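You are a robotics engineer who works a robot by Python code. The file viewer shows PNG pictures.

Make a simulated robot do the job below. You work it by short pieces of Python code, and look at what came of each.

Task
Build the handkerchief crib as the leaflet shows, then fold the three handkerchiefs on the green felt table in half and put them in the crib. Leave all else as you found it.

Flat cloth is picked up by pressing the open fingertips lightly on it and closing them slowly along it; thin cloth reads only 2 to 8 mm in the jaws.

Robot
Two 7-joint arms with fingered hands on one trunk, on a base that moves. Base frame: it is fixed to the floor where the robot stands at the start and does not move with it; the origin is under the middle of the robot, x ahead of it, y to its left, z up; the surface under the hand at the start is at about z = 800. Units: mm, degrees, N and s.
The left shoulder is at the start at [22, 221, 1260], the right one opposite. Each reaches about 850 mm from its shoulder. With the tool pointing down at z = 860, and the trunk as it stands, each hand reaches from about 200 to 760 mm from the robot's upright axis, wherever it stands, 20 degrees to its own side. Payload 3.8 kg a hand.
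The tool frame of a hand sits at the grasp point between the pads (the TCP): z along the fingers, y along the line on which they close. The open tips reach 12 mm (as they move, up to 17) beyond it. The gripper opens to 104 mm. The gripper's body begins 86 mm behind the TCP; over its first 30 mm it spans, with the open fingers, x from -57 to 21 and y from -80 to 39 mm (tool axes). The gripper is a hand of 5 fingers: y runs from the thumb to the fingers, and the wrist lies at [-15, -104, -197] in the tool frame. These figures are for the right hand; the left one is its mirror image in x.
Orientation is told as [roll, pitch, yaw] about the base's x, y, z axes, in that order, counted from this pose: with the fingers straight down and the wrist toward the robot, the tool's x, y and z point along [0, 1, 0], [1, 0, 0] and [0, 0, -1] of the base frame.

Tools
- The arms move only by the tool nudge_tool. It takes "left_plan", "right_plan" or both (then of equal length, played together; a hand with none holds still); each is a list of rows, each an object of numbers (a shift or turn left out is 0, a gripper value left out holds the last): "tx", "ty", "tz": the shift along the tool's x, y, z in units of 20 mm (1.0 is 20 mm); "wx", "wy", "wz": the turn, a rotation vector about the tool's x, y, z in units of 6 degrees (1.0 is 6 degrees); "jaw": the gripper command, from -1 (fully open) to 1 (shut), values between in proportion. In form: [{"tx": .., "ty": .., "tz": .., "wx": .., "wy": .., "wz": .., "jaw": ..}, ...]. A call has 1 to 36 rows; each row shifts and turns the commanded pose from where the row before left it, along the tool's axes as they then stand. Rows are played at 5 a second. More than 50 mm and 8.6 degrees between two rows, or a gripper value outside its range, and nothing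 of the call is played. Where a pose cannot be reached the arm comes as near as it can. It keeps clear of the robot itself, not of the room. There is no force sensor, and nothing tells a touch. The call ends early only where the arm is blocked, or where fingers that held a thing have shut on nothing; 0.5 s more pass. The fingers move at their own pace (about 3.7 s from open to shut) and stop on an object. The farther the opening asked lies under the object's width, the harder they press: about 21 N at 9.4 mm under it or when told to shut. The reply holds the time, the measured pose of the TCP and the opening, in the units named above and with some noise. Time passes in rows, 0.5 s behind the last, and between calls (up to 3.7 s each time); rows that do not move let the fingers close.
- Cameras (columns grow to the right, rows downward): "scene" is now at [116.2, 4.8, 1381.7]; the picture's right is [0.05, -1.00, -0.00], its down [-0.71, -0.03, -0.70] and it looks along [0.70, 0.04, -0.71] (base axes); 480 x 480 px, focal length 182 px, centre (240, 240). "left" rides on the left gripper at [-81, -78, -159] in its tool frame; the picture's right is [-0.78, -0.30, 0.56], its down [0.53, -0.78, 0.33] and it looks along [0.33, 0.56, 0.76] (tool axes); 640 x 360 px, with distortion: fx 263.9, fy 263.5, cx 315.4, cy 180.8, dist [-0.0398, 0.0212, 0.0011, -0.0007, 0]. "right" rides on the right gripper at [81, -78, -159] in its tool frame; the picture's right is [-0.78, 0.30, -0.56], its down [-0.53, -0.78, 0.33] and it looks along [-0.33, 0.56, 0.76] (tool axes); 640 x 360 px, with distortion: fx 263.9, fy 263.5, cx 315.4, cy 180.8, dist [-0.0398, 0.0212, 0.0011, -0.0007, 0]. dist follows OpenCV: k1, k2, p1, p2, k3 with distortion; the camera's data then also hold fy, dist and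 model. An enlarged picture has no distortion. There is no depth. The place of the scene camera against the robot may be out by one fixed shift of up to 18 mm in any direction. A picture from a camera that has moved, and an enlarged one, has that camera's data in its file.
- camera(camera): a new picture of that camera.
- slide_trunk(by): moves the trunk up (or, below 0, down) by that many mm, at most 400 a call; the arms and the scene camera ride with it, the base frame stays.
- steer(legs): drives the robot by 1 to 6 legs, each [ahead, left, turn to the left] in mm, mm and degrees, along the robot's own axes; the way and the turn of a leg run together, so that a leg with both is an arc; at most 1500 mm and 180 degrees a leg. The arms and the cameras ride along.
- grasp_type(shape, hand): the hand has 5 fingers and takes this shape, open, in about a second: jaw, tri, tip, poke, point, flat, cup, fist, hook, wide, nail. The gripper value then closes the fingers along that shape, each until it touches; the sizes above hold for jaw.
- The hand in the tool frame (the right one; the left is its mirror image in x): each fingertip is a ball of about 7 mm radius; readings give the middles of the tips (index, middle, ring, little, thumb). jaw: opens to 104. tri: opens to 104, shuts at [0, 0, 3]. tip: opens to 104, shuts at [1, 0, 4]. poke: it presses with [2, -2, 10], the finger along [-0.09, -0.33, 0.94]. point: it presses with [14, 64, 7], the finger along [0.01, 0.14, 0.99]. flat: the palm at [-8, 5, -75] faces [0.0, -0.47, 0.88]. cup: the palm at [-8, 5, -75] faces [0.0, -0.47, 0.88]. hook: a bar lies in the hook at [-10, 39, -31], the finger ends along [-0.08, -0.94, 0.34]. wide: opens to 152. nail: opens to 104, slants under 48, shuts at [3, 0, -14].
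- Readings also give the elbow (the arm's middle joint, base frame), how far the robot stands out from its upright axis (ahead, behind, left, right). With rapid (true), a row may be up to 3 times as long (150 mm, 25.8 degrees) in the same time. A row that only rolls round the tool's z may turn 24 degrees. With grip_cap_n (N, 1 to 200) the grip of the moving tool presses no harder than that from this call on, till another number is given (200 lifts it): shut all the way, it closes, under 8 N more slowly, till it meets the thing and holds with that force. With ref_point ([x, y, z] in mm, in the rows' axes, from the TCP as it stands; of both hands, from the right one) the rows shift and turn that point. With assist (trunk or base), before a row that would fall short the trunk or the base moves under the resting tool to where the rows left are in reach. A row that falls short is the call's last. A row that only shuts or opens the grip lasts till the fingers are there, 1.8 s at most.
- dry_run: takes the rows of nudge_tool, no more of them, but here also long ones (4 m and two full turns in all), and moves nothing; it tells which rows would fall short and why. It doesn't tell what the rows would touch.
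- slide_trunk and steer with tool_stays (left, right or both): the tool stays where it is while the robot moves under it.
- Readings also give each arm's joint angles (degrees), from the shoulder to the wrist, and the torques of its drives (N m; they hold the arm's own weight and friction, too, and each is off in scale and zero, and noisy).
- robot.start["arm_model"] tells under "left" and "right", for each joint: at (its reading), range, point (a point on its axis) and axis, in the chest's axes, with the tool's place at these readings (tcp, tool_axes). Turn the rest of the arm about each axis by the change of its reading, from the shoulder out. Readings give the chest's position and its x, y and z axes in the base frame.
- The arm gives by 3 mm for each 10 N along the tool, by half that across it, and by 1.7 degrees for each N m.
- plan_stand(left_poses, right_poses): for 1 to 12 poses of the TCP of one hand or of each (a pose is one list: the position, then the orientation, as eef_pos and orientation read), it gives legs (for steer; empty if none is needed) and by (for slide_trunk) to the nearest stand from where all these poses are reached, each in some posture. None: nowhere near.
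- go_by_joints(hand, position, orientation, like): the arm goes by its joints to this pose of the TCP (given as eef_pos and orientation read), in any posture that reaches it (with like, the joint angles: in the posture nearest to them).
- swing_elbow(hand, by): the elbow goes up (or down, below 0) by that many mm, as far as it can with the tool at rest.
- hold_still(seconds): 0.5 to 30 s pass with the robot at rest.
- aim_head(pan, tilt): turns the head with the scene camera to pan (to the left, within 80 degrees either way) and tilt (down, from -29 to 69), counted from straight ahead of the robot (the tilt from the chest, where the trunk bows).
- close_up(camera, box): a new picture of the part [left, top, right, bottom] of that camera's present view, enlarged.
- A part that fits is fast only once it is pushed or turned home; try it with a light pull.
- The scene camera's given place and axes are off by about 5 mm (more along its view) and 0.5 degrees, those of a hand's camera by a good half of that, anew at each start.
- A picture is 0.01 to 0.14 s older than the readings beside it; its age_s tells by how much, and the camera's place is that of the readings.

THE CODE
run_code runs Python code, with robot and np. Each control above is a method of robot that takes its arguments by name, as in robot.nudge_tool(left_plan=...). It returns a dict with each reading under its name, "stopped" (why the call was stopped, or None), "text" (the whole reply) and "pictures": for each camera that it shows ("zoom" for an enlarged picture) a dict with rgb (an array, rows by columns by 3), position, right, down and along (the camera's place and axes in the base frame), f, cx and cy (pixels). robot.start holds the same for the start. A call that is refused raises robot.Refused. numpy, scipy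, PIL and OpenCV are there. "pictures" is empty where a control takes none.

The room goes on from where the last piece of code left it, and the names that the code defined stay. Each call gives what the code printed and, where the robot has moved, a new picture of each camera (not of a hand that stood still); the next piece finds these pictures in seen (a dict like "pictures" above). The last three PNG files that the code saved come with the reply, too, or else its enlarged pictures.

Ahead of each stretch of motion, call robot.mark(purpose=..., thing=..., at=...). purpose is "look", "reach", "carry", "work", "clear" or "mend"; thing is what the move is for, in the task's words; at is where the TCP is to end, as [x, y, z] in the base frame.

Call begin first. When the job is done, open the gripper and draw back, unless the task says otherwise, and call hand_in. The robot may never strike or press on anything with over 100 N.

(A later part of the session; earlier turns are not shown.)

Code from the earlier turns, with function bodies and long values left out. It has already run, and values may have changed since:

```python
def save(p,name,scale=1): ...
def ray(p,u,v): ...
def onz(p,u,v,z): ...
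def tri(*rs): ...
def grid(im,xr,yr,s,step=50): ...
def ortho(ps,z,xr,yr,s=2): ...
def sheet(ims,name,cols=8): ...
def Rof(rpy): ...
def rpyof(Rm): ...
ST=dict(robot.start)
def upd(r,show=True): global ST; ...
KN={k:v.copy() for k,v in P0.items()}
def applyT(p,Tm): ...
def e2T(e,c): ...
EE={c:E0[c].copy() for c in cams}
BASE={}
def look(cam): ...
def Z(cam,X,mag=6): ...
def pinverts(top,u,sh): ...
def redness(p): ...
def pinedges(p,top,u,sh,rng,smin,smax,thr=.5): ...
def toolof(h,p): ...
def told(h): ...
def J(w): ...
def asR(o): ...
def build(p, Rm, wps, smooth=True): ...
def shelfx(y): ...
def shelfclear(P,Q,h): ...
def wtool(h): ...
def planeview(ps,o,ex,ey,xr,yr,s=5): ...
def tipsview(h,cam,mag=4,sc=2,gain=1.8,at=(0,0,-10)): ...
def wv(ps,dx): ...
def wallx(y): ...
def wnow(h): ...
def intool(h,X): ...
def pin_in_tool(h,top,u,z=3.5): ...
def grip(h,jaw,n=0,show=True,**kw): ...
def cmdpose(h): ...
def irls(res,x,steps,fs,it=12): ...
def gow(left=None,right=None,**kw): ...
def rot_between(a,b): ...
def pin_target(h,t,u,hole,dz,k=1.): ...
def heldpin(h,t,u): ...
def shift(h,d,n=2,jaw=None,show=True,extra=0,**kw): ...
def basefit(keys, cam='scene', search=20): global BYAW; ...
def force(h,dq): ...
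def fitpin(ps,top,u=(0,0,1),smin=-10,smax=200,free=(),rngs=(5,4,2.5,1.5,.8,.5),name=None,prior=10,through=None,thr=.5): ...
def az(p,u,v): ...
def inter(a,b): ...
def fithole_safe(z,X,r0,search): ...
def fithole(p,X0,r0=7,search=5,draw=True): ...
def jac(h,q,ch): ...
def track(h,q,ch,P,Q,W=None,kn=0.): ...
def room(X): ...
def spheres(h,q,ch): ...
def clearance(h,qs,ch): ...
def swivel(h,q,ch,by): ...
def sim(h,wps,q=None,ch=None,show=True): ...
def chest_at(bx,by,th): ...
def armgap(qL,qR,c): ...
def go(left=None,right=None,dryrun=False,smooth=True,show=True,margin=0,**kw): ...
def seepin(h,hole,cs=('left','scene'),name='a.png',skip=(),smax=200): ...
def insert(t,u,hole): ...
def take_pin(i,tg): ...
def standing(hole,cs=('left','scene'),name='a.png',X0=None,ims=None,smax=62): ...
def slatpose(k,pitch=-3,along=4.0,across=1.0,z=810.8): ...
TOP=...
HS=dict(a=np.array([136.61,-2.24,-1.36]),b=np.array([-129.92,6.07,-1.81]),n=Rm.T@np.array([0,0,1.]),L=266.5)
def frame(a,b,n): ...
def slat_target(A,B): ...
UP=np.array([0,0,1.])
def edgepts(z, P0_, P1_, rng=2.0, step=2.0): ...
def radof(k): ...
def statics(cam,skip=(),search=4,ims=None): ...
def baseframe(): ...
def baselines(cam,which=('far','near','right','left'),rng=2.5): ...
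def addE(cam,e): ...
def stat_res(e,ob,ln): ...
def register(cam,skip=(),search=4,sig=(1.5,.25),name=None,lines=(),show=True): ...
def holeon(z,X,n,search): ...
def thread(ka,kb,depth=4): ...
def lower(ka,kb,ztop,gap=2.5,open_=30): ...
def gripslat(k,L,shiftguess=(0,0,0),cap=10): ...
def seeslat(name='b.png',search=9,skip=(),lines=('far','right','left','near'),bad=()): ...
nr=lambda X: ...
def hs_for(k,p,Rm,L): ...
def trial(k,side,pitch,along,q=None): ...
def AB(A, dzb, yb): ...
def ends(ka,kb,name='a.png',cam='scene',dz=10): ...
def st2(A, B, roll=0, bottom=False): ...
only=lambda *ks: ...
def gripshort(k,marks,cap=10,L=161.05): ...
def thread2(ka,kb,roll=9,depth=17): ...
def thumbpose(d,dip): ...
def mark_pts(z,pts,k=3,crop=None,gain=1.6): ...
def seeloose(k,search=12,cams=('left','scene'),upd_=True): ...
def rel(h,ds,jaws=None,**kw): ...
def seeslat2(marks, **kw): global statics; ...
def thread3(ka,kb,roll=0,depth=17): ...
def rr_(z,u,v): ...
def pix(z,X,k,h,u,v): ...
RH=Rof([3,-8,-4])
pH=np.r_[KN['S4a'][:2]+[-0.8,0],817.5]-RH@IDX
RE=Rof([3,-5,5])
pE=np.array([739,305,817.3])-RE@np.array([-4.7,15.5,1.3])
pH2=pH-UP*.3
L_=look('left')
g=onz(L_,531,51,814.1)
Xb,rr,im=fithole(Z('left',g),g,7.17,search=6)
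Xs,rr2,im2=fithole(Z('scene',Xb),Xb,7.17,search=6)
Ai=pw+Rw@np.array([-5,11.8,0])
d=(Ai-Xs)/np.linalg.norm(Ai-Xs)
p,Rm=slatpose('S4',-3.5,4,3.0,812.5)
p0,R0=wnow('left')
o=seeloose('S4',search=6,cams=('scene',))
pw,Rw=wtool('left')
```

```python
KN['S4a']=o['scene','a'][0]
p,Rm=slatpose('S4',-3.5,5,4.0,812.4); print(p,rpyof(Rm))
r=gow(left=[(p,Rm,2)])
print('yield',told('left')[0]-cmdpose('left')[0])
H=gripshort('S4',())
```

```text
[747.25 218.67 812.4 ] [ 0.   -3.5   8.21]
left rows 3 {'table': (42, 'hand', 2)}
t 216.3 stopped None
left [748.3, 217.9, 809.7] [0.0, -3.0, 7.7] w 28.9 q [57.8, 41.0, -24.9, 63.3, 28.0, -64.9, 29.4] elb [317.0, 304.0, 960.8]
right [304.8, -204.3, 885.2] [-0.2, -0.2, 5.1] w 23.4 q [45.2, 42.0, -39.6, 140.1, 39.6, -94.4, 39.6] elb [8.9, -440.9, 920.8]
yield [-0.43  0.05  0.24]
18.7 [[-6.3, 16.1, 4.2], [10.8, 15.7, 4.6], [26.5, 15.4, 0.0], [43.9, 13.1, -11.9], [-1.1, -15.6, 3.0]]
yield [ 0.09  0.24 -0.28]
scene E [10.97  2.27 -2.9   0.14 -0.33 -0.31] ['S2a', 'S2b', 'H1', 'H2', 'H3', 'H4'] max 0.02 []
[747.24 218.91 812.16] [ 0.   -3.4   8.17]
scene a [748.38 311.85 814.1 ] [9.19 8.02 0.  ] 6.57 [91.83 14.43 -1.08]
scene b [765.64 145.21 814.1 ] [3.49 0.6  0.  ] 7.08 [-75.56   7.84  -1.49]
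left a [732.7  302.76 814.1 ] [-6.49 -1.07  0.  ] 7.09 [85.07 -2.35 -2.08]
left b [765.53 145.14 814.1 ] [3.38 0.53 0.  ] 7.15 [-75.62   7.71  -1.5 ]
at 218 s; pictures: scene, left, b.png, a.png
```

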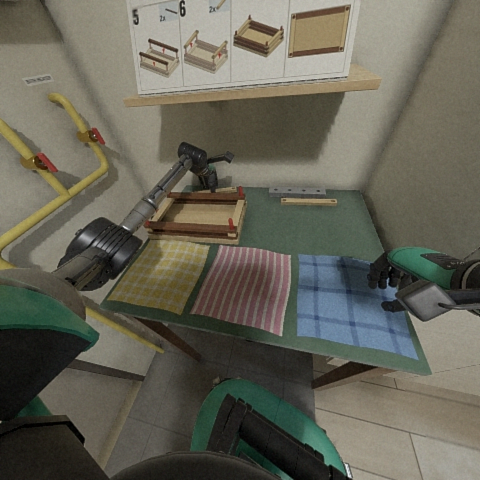

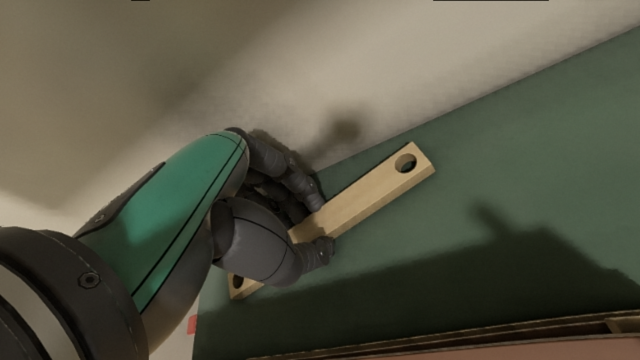

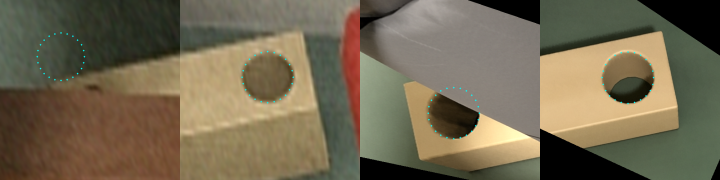

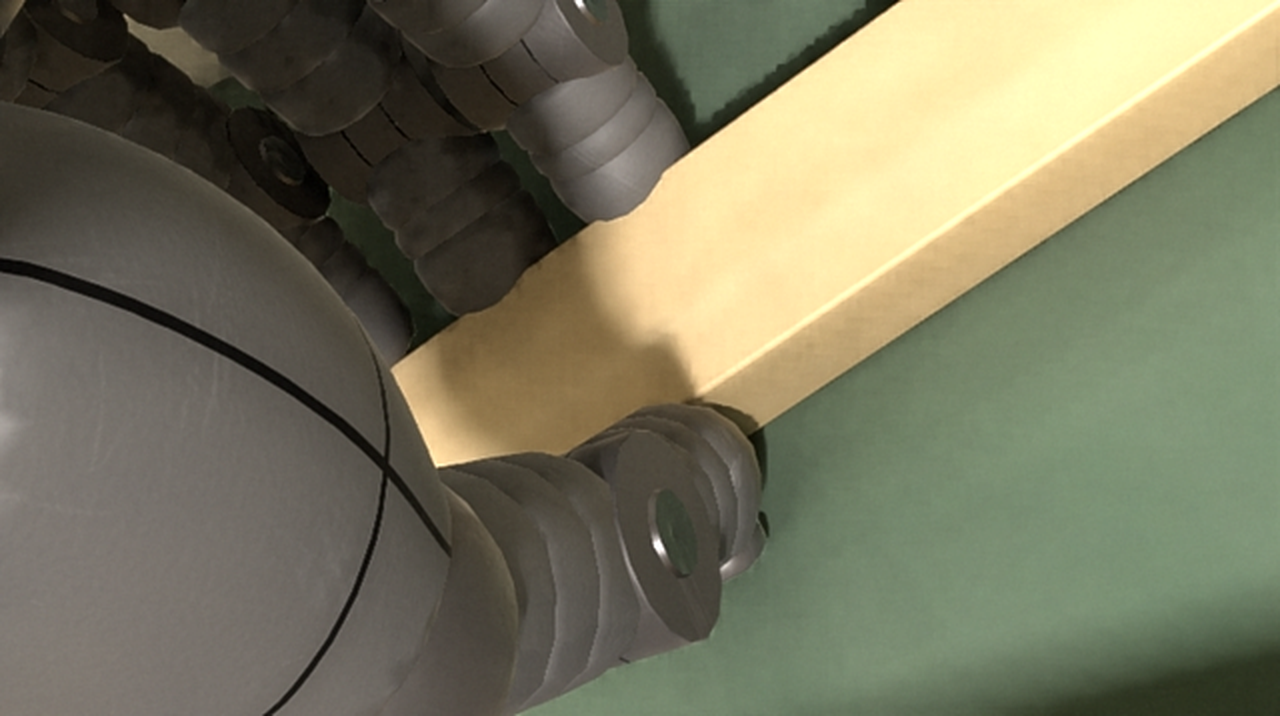

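```python
HS.update(a=intool('left',H['left','a']),b=intool('left',H['left','b']))
p,Rm=wtool('left')
a,Ra=st2(TOP['Bfl']+UP*10+[0,-2,0],TOP['Bnl']+UP*9+[0,-2,0],0,True); print(a,rpyof(Ra))
robot.mark(purpose='carry',thing='short slat',at=list(a-UP*44))
W=[(p+UP*20+[-2,0,0],None,2),(np.r_[728,222,880],Rof([0,-7,3]),3),(np.r_[625,225,890],Rof([0,-7,-5]),4),(np.r_[575,262,920],Rof([0,-4,-35]),4),(a,Ra,9)]
r=gow(left=W,margin=8)
EE['left']=np.array([-1.2,2.9,1.4,-.09,-.15,.4])
A,B=seeslat2(('S2a','S2b','H1','H2','H3','H4'),lines=('left',),search=12)
print(wtool('left')[0],rpyof(wtool('left')[1]),EE['left'])
ims=[]
for k in('Bfl','Bnl'):
    t,u=standing(k,cs=('scene',),name=None,X0=TOP[k],ims=ims,smax=28); print(k,t,t-TOP[k])
sheet(ims,'a.png')
print('A-top',A-TOP['Bfl'],'B-top',B-TOP['Bnl'])
```

```text
[580.81 364.21 911.73] [  0.36  -3.38 -96.07]
left rows 23 {'table': (47, 'hand', 0), 'shelf': (32, 'wrist', 5), 'leftwall': (32, 'wrist', 22), 'valve1': (42, 'fore', 22), 'valve2': (43, 'wrist', 22)}
t 222.8 stopped None
left [582.6, 364.1, 908.0] [0.1, -3.5, -96.8] w 17.9 q [68.8, 60.8, -19.8, 42.5, 90.0, -113.2, -96.4] elb [301.0, 382.1, 1041.1]
right [304.8, -204.3, 885.2] [-0.3, -0.2, 5.1] w 23.4 q [45.2, 42.0, -39.6, 140.1, 39.6, -94.3, 39.6] elb [8.9, -440.9, 920.8]
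left E [-0.88  3.16  0.72 -0.16 -0.19  0.38] ['S2a', 'S2b', 'H2', 'H3', 'H4'] max 0.14 [('left', 0.01), ('left', -0.04), ('left', -0.12)]
slat a [668.09 359.74 910.84] b [507.37 370.01 912.2 ] slip [0.08 0.68 0.82] [-0.09 -1.6  -1.47] views [('left', 'a'), ('left', 'b'), ('scene', 'b')] res 0.0 e [ 0.06 -0.   -0.04 -0.   -0.   -0.01]
[583.29 367.47 909.24] [  0.3   -3.65 -96.4 ] [-0.82  3.16  0.67 -0.16 -0.2   0.37]
pin top [662.99 357.91 892.2 ] bot [664.83 363.01 807.58] lean [-1.24 -3.44] {} n [66] med 0.146
Bfl [662.99 357.91 892.2 ] [-2.51 -1.79  0.  ]
pin top [505.34 366.67 892.2 ] bot [503.87 367.28 807.42] lean [ 0.99 -0.42] {} n [80] med 0.036
Bnl [505.34 366.67 892.2 ] [0.24 0.07 0.  ]
A-top [ 2.59  0.04 18.64] B-top [ 2.27  3.41 20.  ]
at 223 s; pictures: scene, left, b.png, a.png
```

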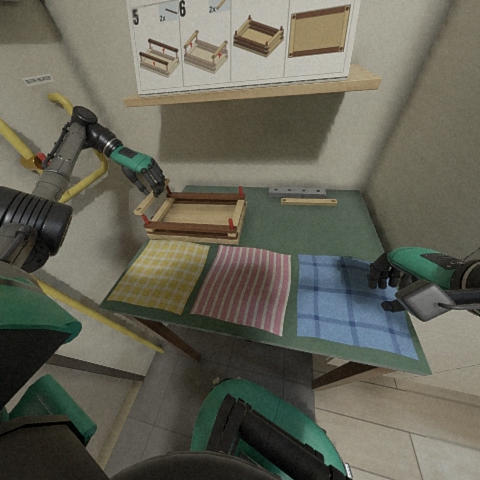

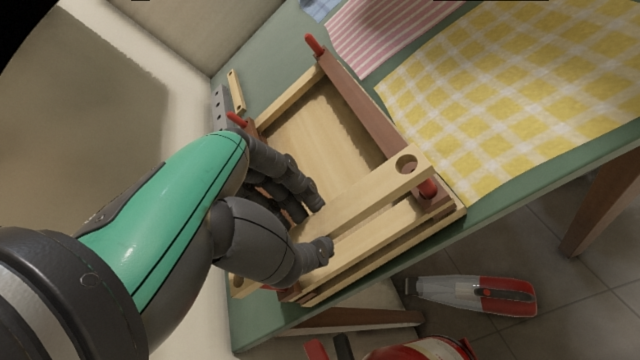

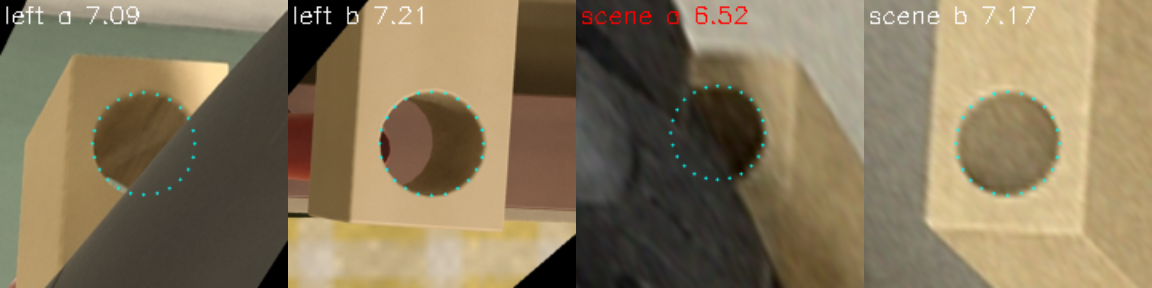

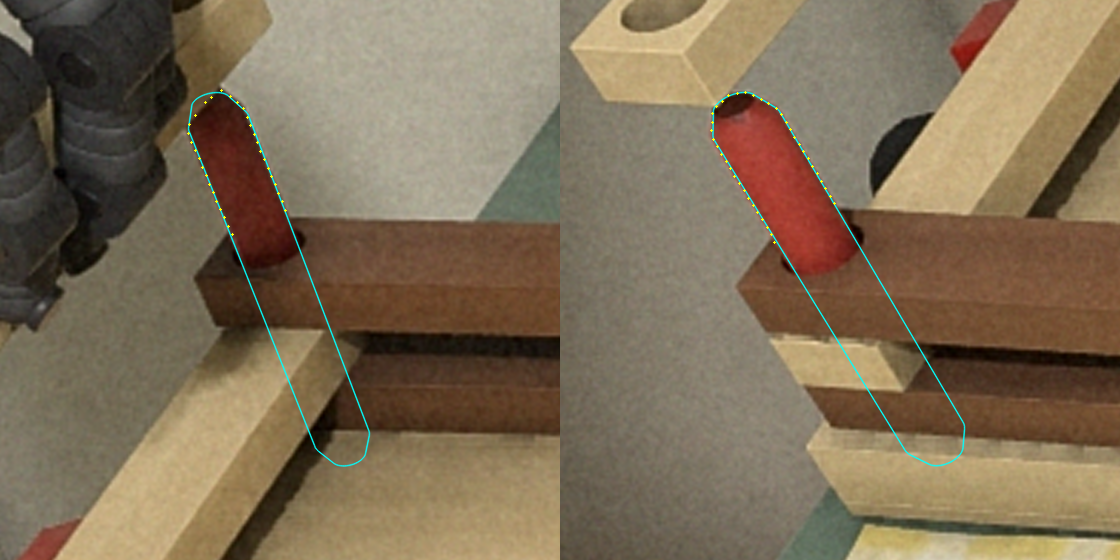

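```python
TOP['Bfl']=np.array([664.6,359.3,892.2]); TOP['Bnl']=np.array([505.3,366.7,892.2])
thread2('Bfl','Bnl',roll=0)
```

```text
left rows 6 {'leftwall': (31, 'wrist', 0), 'valve1': (40, 'fore', 5), 'valve2': (44, 'wrist', 0)}
t 224.3 stopped None
left [579.7, 362.0, 884.4] [0.6, -3.3, -95.8] w 17.9 q [61.3, 61.9, -17.2, 46.6, 92.9, -109.3, -95.7] elb [290.0, 390.0, 1026.9]
right [304.9, -204.1, 885.2] [-0.3, -0.2, 5.1] w 23.4 q [45.2, 42.0, -39.6, 140.1, 39.6, -94.3, 39.6] elb [8.9, -440.9, 920.8]
yield [ 0.63  0.35 -0.11] 17.9
at 224 s; pictures: scene, left, a.png, b.png
```

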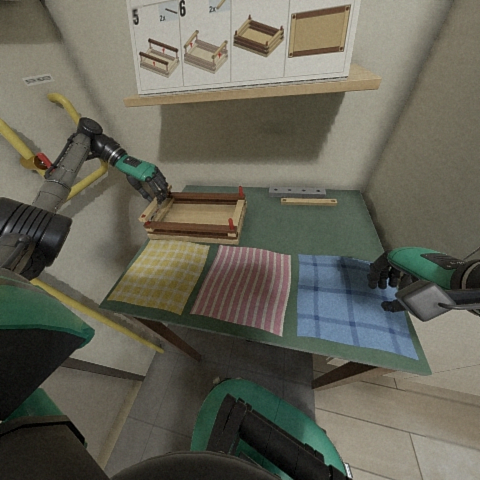

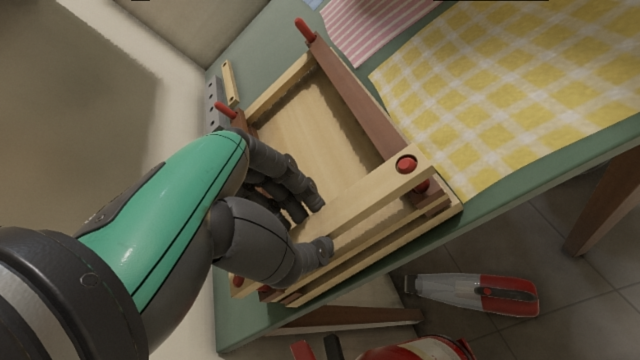

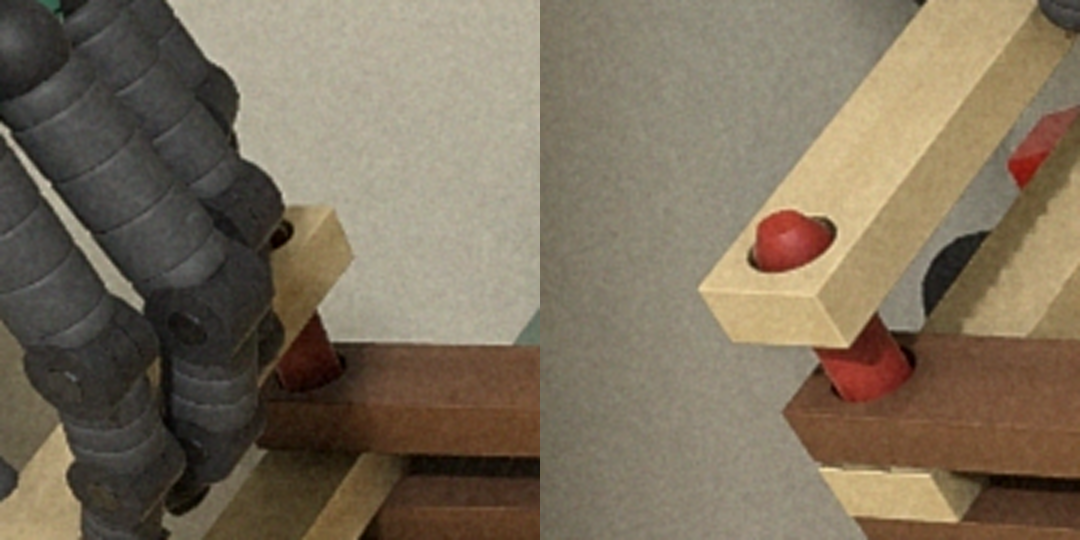

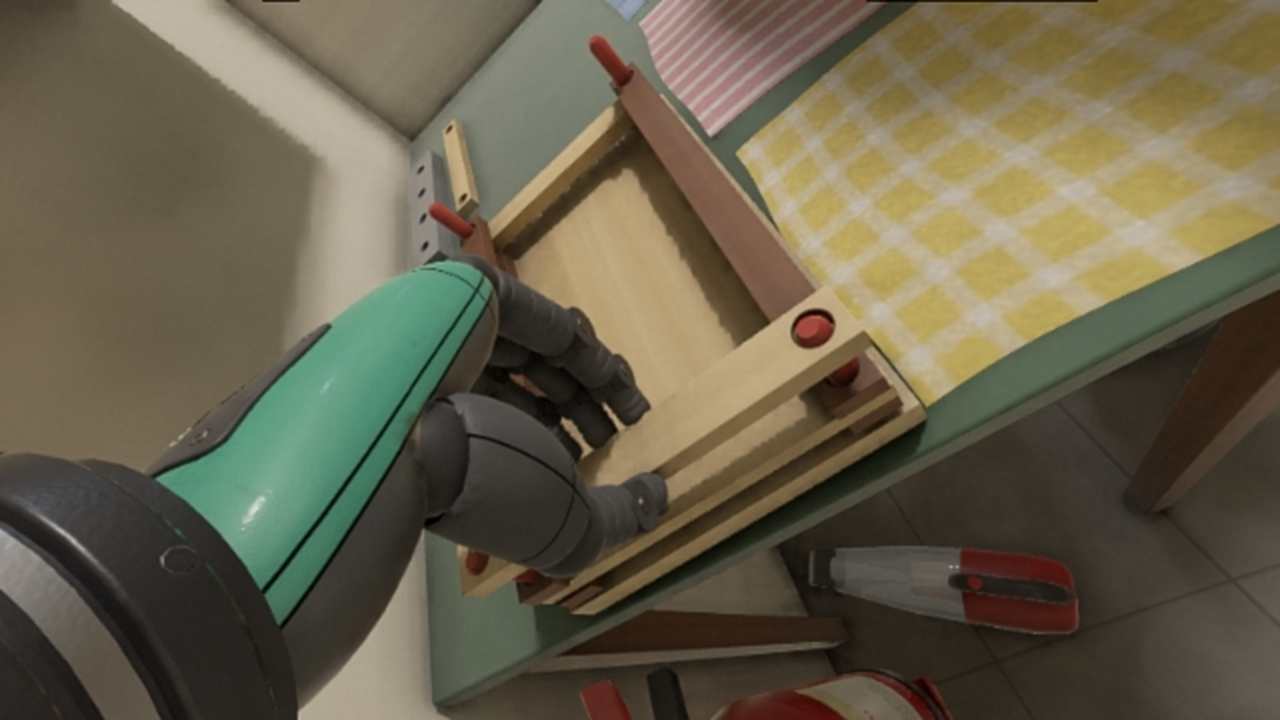

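```python
lower('Bfl','Bnl',870.2,gap=1.0,open_=31)
print({k:v.round(1) for k,v in KN.items()})
z=Z('scene',[705,-120,815]); xr=(650,780); yr=(-240,-10)
o1=grid(ortho([z],814.1,xr,yr,5),xr,yr,5,10); o2=grid(ortho([z],KN['H1'][2],xr,yr,5),xr,yr,5,10)
save(np.vstack([o1,o2]),'b.png',1)
```

```text
yield [ 0.    0.28 -1.14] 17.9
29.6
{'S2a': array([686.1, -51.9, 814.1]), 'S2b': array([ 680.4, -212.9,  814.1]), 'H1': array([740.8, -21.8, 822.2]), 'H2': array([737.1, -71.4, 822.2]), 'H3': array([ 733.4, -120.9,  822.2]), 'H4': array([ 729.8, -170.5,  822.2])}
at 227 s; pictures: scene, left, a.png, b.png
```

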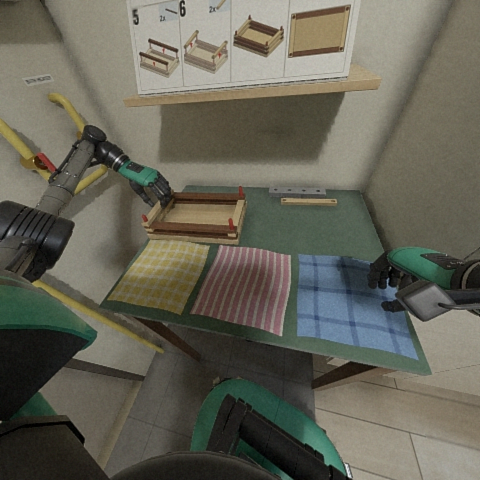

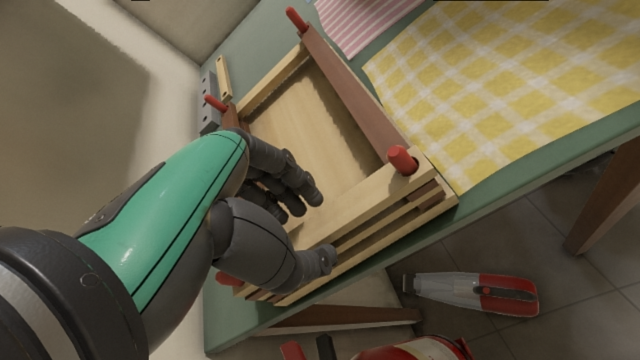

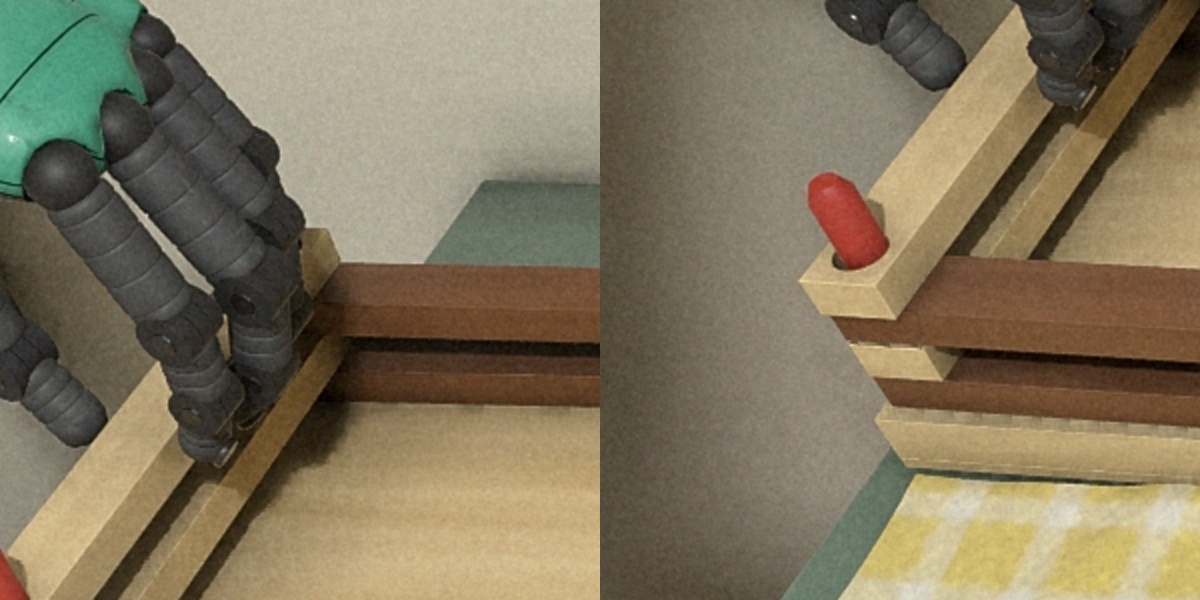

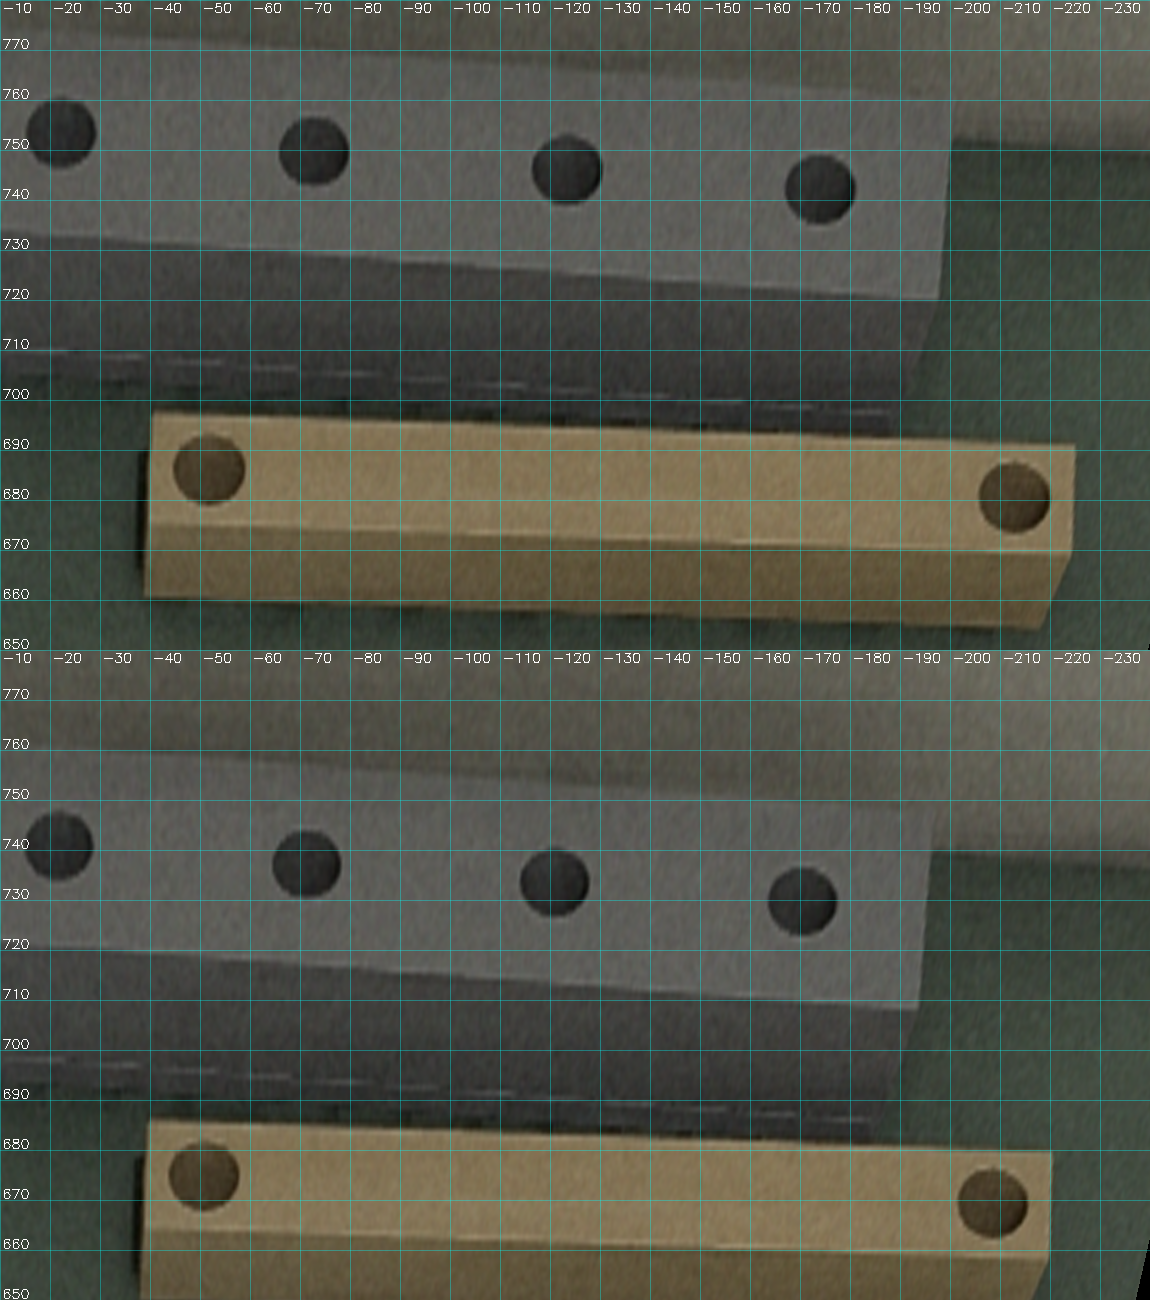

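```python
p,Rm=slatpose('S2',-2,14,27.5,813.0); print(p,rpyof(Rm))
robot.mark(purpose='reach',thing='short slat',at=list(p))
p0,R0=wnow('left')
W=[(p0+UP*28,None,2),(np.r_[562,305,915],Rof([0,-4,-72]),4,J(72)),(np.r_[565,60,915],Rof([0,-5,-15]),9),(np.r_[p[0]-25,p[1]+40,872],Rm,7),(p+UP*24,Rm,3)]
r=gow(left=W,margin=8)
EE['left']=np.array([1.5,2.2,.3,.25,-.25,.55])
register('left',search=6,skip=only('S2b','H4','H3'),name='b.png')
pw,Rw=wtool('left'); print(pw,rpyof(Rw),pw-p,ST['left_fingertips'])
register('scene',show=False)
T=pw+Rw@np.array(ST['left_fingertips'][0])
zs=Z('scene',T); zl=Z('left',T,4)
pts=[(pw+Rw@np.array(t),(255,0,0)) for t in ST['left_fingertips']]
save(mark_pts(zs,pts,6,(T,360),2.2),'a.png',1); save(mark_pts(zl,pts,2,(T,350),2.0),'c.png',1)
```

```text
[ 655.18 -145.4   813.  ] [ 0.   -2.   -2.03]
left rows 26 {'shelf': (44, 'wrist', 21), 'leftwall': (32, 'wrist', 0), 'valve1': (39, 'fore', 0), 'valve2': (48, 'wrist', 1)}
t 232.2 stopped None
left [656.9, -148.5, 834.4] [0.4, -1.8, -2.4] w 71.8 q [73.6, 8.0, -48.8, 57.9, 15.8, -77.8, 52.1] elb [340.1, 122.0, 979.8]
right [304.8, -204.2, 885.3] [-0.3, -0.2, 5.1] w 23.4 q [45.2, 42.0, -39.6, 140.1, 39.6, -94.4, 39.6] elb [8.9, -440.9, 920.8]
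left E [ 1.13  1.93  0.97  0.22 -0.27  0.69] ['S2b', 'H4'] max 0.01 []
[ 657.54 -145.06  835.76] [ 0.59 -2.06 -1.7 ] [ 2.35  0.34 22.76] [[-6.1, 42.9, 4.6], [10.6, 44.0, 3.7], [28.2, 43.2, 1.3], [42.1, 42.6, -12.7], [0.0, -44.2, 2.6]]
at 232 s; pictures: scene, left, b.png, a.png, c.png
```

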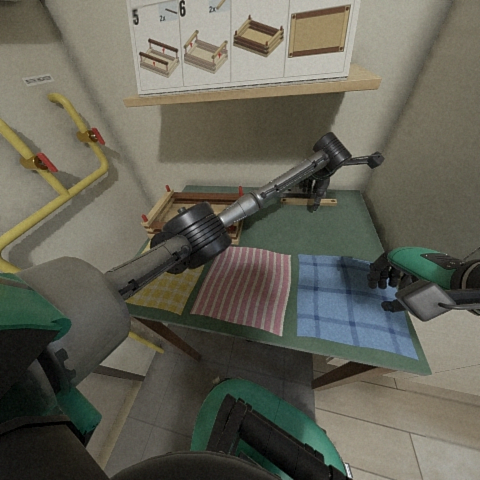

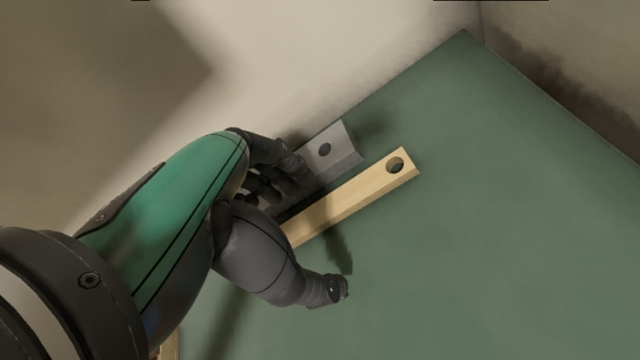

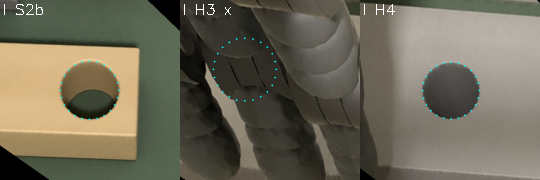

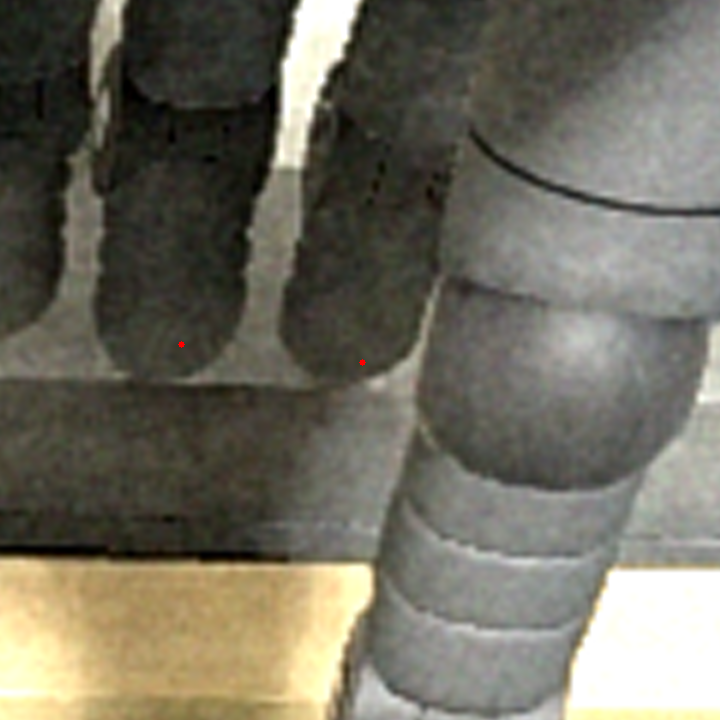

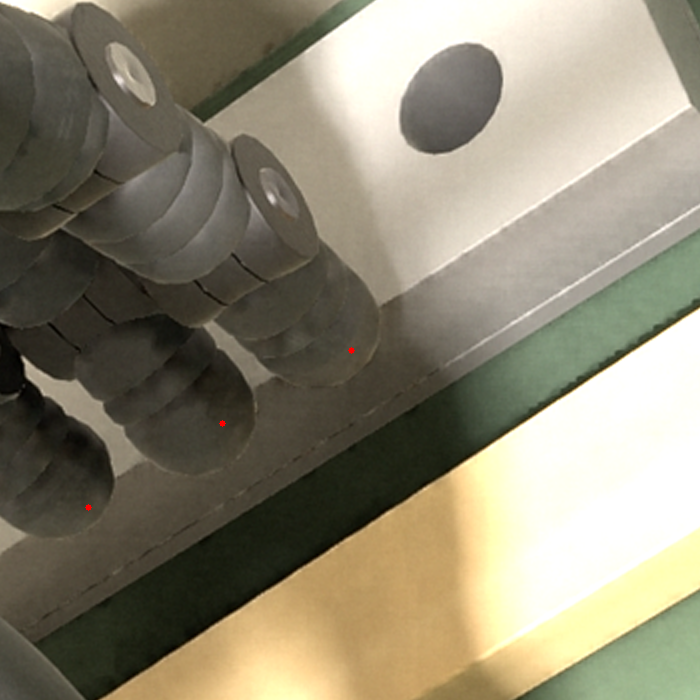

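```python
BC={}
for nm,a_,b_ in(('index',(350,316),(318,325)),('middle',(170,308),(195,410))):
    X,res=tri(ray(zs,*pix(zs,T,6,360,*a_)),ray(zl,*pix(zl,T,2,350,*b_))); BC[nm]=Rw.T@(X-pw); print(nm,X,res,BC[nm])
for nm,uv in(('dip',(277,192)),('pip',(129,73))):
    o_,d_=ray(zl,*pix(zl,T,2,350,*uv)); o_=Rw.T@(o_-pw); d_=Rw.T@d_
    for x in(-13.5,-15.5): print(nm,o_+d_*(x-o_[0])/d_[0])
```

```text
index [ 703.57 -151.16  835.55] [0.14 0.14] [-4.75 46.16  1.82]
middle [ 703.61 -134.51  836.51] [0.2 0.2] [11.89 45.74  1.02]
dip [-13.5   49.39 -14.91]
dip [-15.5   45.61 -19.18]
pip [-13.5   52.94 -35.9 ]
pip [-15.5   49.06 -39.56]
at 232 s; pictures: none, as the robot has not moved
```

```python
p,Rm=slatpose('S2',-2.5,14,28.0,812.9); print(p,p+Rm@BC['index'])
r=gow(left=[(p+UP*12,Rm,1),(p,Rm,2)])
print('yield',told('left')[0]-cmdpose('left')[0],ST['left_fingertips'])
register('left',search=4,skip=only('S2b','H4'),name='b.png')
pw,Rw=wtool('left'); print(pw,rpyof(Rw),pw-p)
save(np.clip(Z('left',pw+Rw@BC['index'],4)['rgb']*1.8,0,255).astype(np.uint8),'a.png',2)
```

```text
[ 654.67 -145.38  812.9 ] [ 700.67 -151.77  813.09]
left rows 4 {'table': (44, 'hand', 3)}
t 233.5 stopped None
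left [653.6, -149.2, 812.0] [-0.1, -2.7, -2.3] w 71.8 q [71.6, 9.0, -51.0, 58.5, 15.4, -75.1, 54.7] elb [337.0, 128.1, 972.0]
right [304.0, -204.4, 885.3] [-0.2, -0.2, 5.1] w 23.4 q [45.1, 42.0, -39.6, 140.0, 39.5, -94.2, 39.5] elb [8.1, -441.0, 922.1]
yield [-0.5  -0.1   0.65] [[-6.1, 42.9, 4.6], [10.2, 41.8, 4.1], [28.2, 43.2, 1.3], [42.1, 42.6, -12.7], [0.0, -44.2, 2.6]]
left E [ 4.59  1.35 -0.8  -0.19 -0.1   1.65] ['S2b', 'H4'] max 0.04 []
[ 656.05 -145.68  811.37] [-0.3  -2.82 -0.67] [ 1.38 -0.3  -1.53]
at 234 s; pictures: scene, left, b.png, a.png
```

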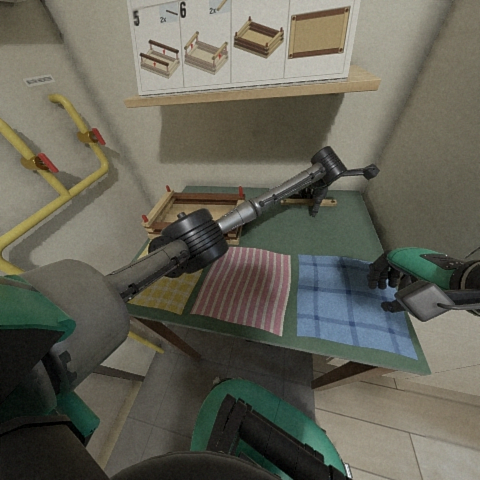

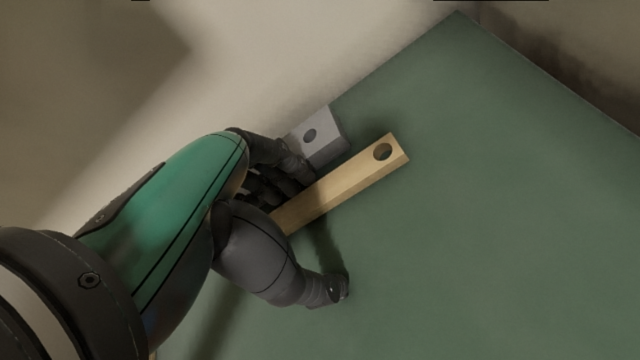

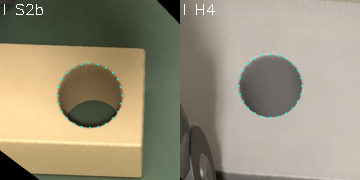

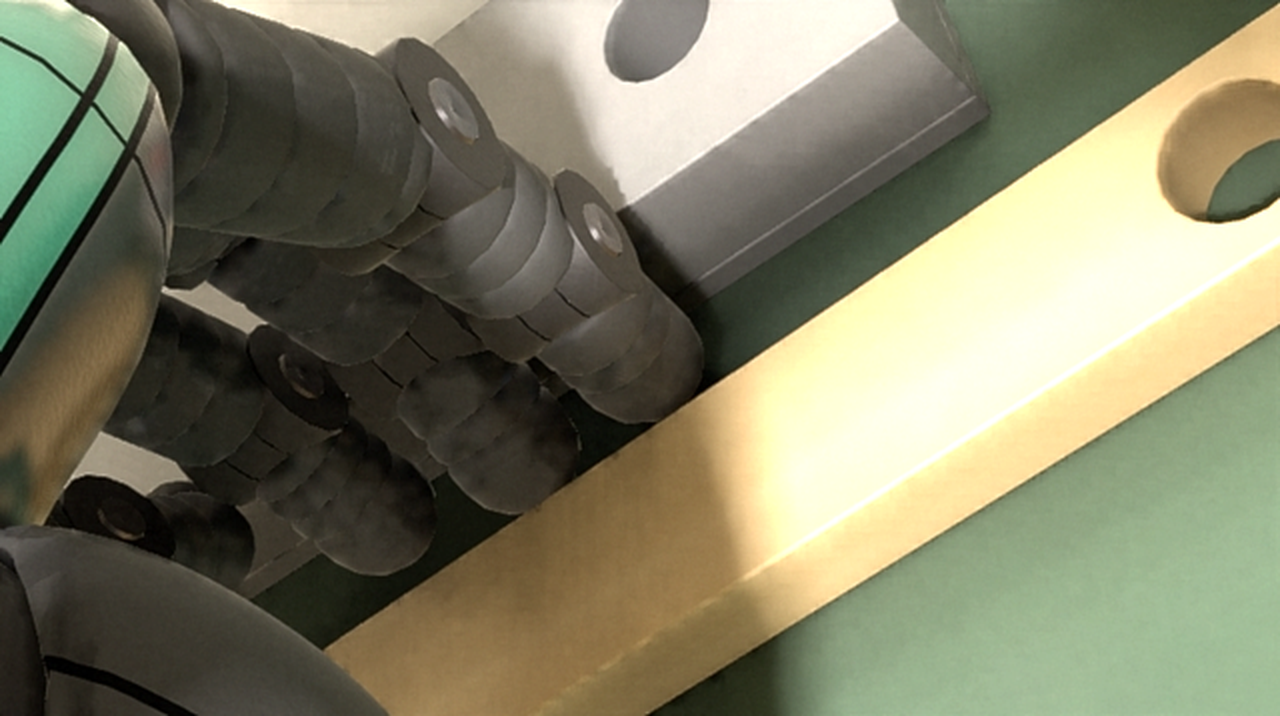

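```python
EE['left']=np.array([1.13,1.93,.97,.22,-.27,.69])
sh=-Rm[:,1]*25.5; sh[2]=0
KN['S2a']=KN['S2a']+sh; KN['S2b']=KN['S2b']+sh
r=grip('left',1,show=False,grip_cap_n=10)
r=grip('left',1,show=False) if ST['left_gripper_width']>24 else r
print(ST['left_gripper_width'],ST['left_fingertips'],'yield',told('left')[0]-cmdpose('left')[0])
A_,B_=KN.pop('S2a'),KN.pop('S2b')
register('scene'); register('left',search=3,skip=only('H4')); p,Rm=wtool('left'); print(p,rpyof(Rm)); ims=[]; H={}
for c in('scene','left'):
  for kk,X in(('a',A_),('b',B_)):
    Xf,rr,im=fithole(Z(c,X),X,7.17,search=11); print(c,kk,Xf,Xf-X,round(rr,2),intool('left',Xf)); ims.append(im); H[c,kk]=Xf
sheet(ims,'b.png'); save(np.clip(Z('left',p,4)['rgb']*1.5,0,255).astype(np.uint8),'a.png',2)
```

```text
16.8 [[-6.3, 11.5, 3.8], [11.1, 10.6, 3.9], [28.2, 10.3, 1.2], [43.7, 43.0, -11.5], [-0.7, -20.4, 3.0]] yield [ 0.69  0.57 -0.81]
scene E [10.92  2.09 -2.96 -0.02 -0.22 -0.56] ['H3'] max 0.0 []
left E [ 0.83  2.1   0.69  0.23 -0.23  0.71] ['H4'] max 0.0 []
[ 654.71 -145.13  812.22] [ 0.16 -2.63 -1.64]
scene a [650.35 -54.54 814.1 ] [-10.29  -3.54   0.  ] 7.16 [90.44 -6.86 -1.94]
scene b [ 652.43 -215.4   814.1 ] [-2.5  -3.43  0.  ] 7.1 [-70.3   -0.17  -2.09]
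left a [651.14 -51.1  814.1 ] [-9.5 -0.1  0. ] 7.05 [93.9  -6.17 -1.9 ]
left b [ 653.85 -211.97  814.1 ] [-1.09  0.    0.  ] 7.13 [-66.83   1.14  -2.02]
at 236 s; pictures: scene, left, b.png, a.png
```

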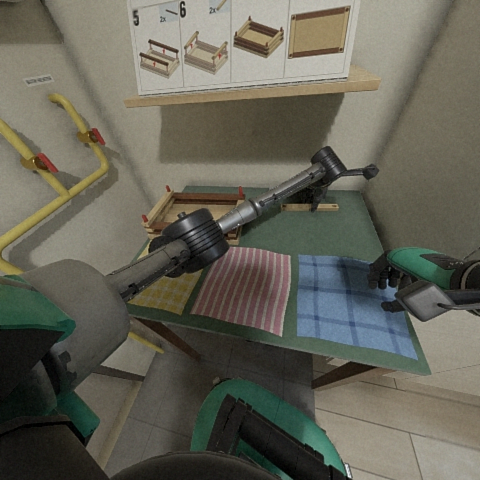

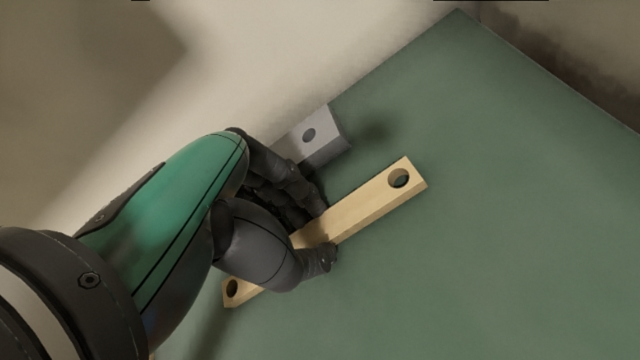

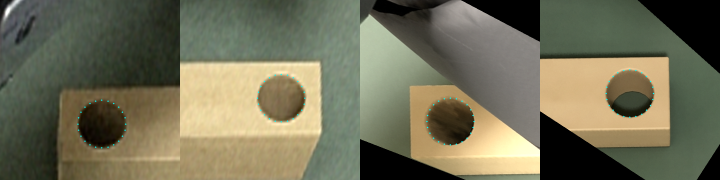

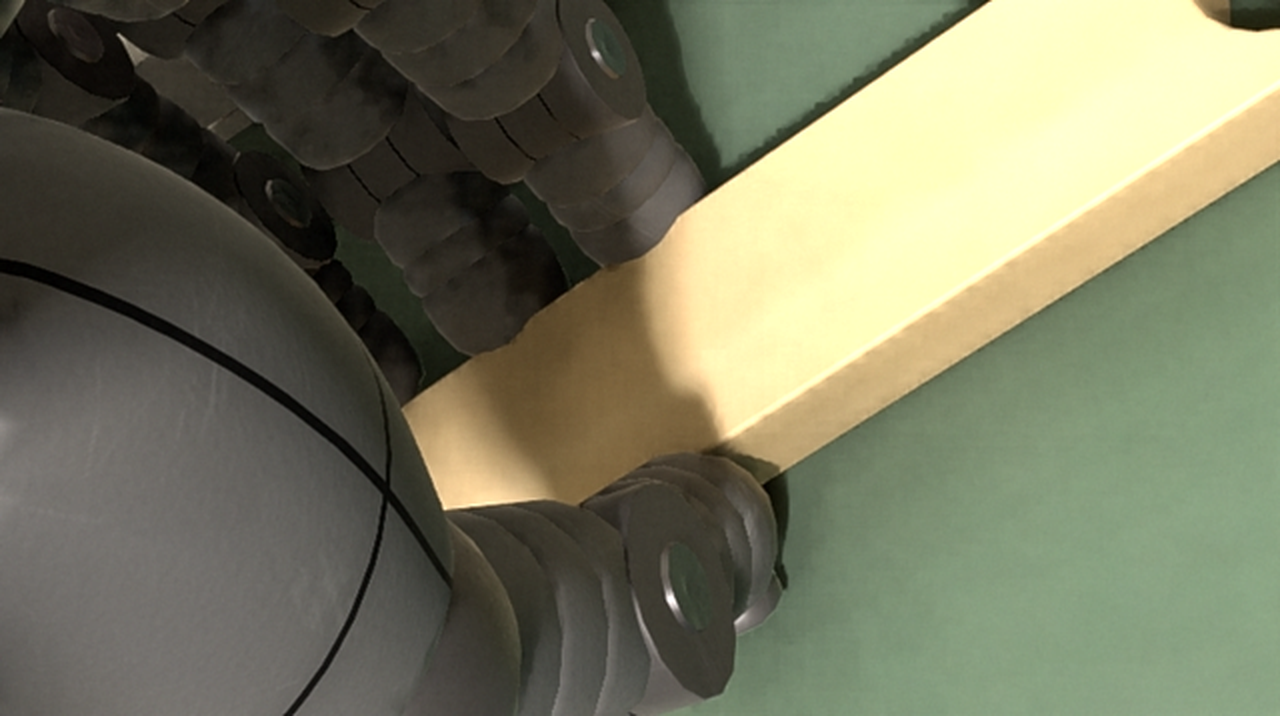

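```python
EE['scene']=np.array([10.9,2.4,-2.9,.14,-.33,-.32])
HS.update(a=intool('left',H['left','a']),b=intool('left',H['left','b']),n=Rm.T@UP,L=161.05)
a,Ra=st2(TOP['Bfr']+UP*14+[-3,-2,0],TOP['Bnr']+UP*10+[-3,-2,0],10,True)
robot.mark(purpose='carry',thing='short slat',at=list(a-UP*44))
W=[(p+UP*20+[-3,0,0],None,2),(p+UP*55+[-35,10,0],None,2),(np.r_[570,-70,912],Rof([0,-8,-30]),5),(a,Ra,10)]
r=gow(left=W,margin=8)
EE['left']=np.array([1.24,3.78,1.14,.13,-.08,.28])
print(ST['left_fingertips'])
register('scene',name='c.png'); ims=[]
for k in('Bfr','Bnr'):
    t,u=standing(k,cs=('scene',),name=None,X0=TOP[k],ims=ims,smax=28); print(k,t,t-TOP[k])
sheet(ims,'a.png')
A,B=seeslat2((),lines=('right','near'),search=12,bad=(('scene','a'),))
print(wtool('left')[0],rpyof(wtool('left')[1]),EE['left'])
print('A-top',A-TOP['Bfr'],'B-top',B-TOP['Bnr'])
```

```text
left rows 20 {'table': (47, 'hand', 0), 'shelf': (15, 'wrist', 19)}
t 240.9 stopped None
left [557.8, 94.9, 913.3] [1.9, -13.2, -96.3] w 16.4 q [53.1, 53.6, -21.4, 83.7, 103.9, -86.5, -62.0] elb [293.2, 362.1, 982.0]
right [304.5, -204.4, 885.2] [-0.2, -0.2, 5.1] w 23.4 q [45.2, 42.0, -39.6, 140.1, 39.6, -94.4, 39.6] elb [8.9, -440.9, 920.9]
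[[-6.3, 11.5, 3.8], [11.1, 10.6, 3.9], [27.6, 9.8, -0.7], [43.7, 43.0, -11.5], [-0.6, -20.8, 2.9]]
scene E [10.23  2.63 -2.54  0.24 -0.32 -0.4 ] ['H1', 'H2', 'H3', 'H4'] max 0.04 []
pin top [654.3  95.6 892.2] bot [654.62  94.88 807.4 ] lean [-0.22  0.48] {} n [0] med 0.0
Bfr [654.3  95.6 892.2] [0. 0. 0.]
pin top [491.64 102.77 892.2 ] bot [494.21 100.37 807.47] lean [-1.74  1.62] {} n [67] med 0.063
Bnr [491.64 102.77 892.2 ] [-1.86 -0.03  0.  ]
left E [ 1.05  3.79  1.14  0.13 -0.06  0.29] [] max None [('near', 0.0), ('near', -0.01)]
slat a [653.88  95.85 917.7 ] b [493.18 105.8  914.41] slip [0.27 0.63 0.21] [ 0.07 -0.6  -0.4 ] views [('left', 'a'), ('left', 'b'), ('scene', 'b')] res 0.0 e [ 0.01 -0.07  0.13 -0.01  0.    0.01]
[559.66  99.27 914.17] [  1.96 -13.1  -96.04] [ 1.05  3.72  1.28  0.12 -0.05  0.3 ]
A-top [-0.42  0.25 25.5 ] B-top [-0.32  3.   22.21]
at 241 s; pictures: scene, left, c.png, a.png, b.png
```

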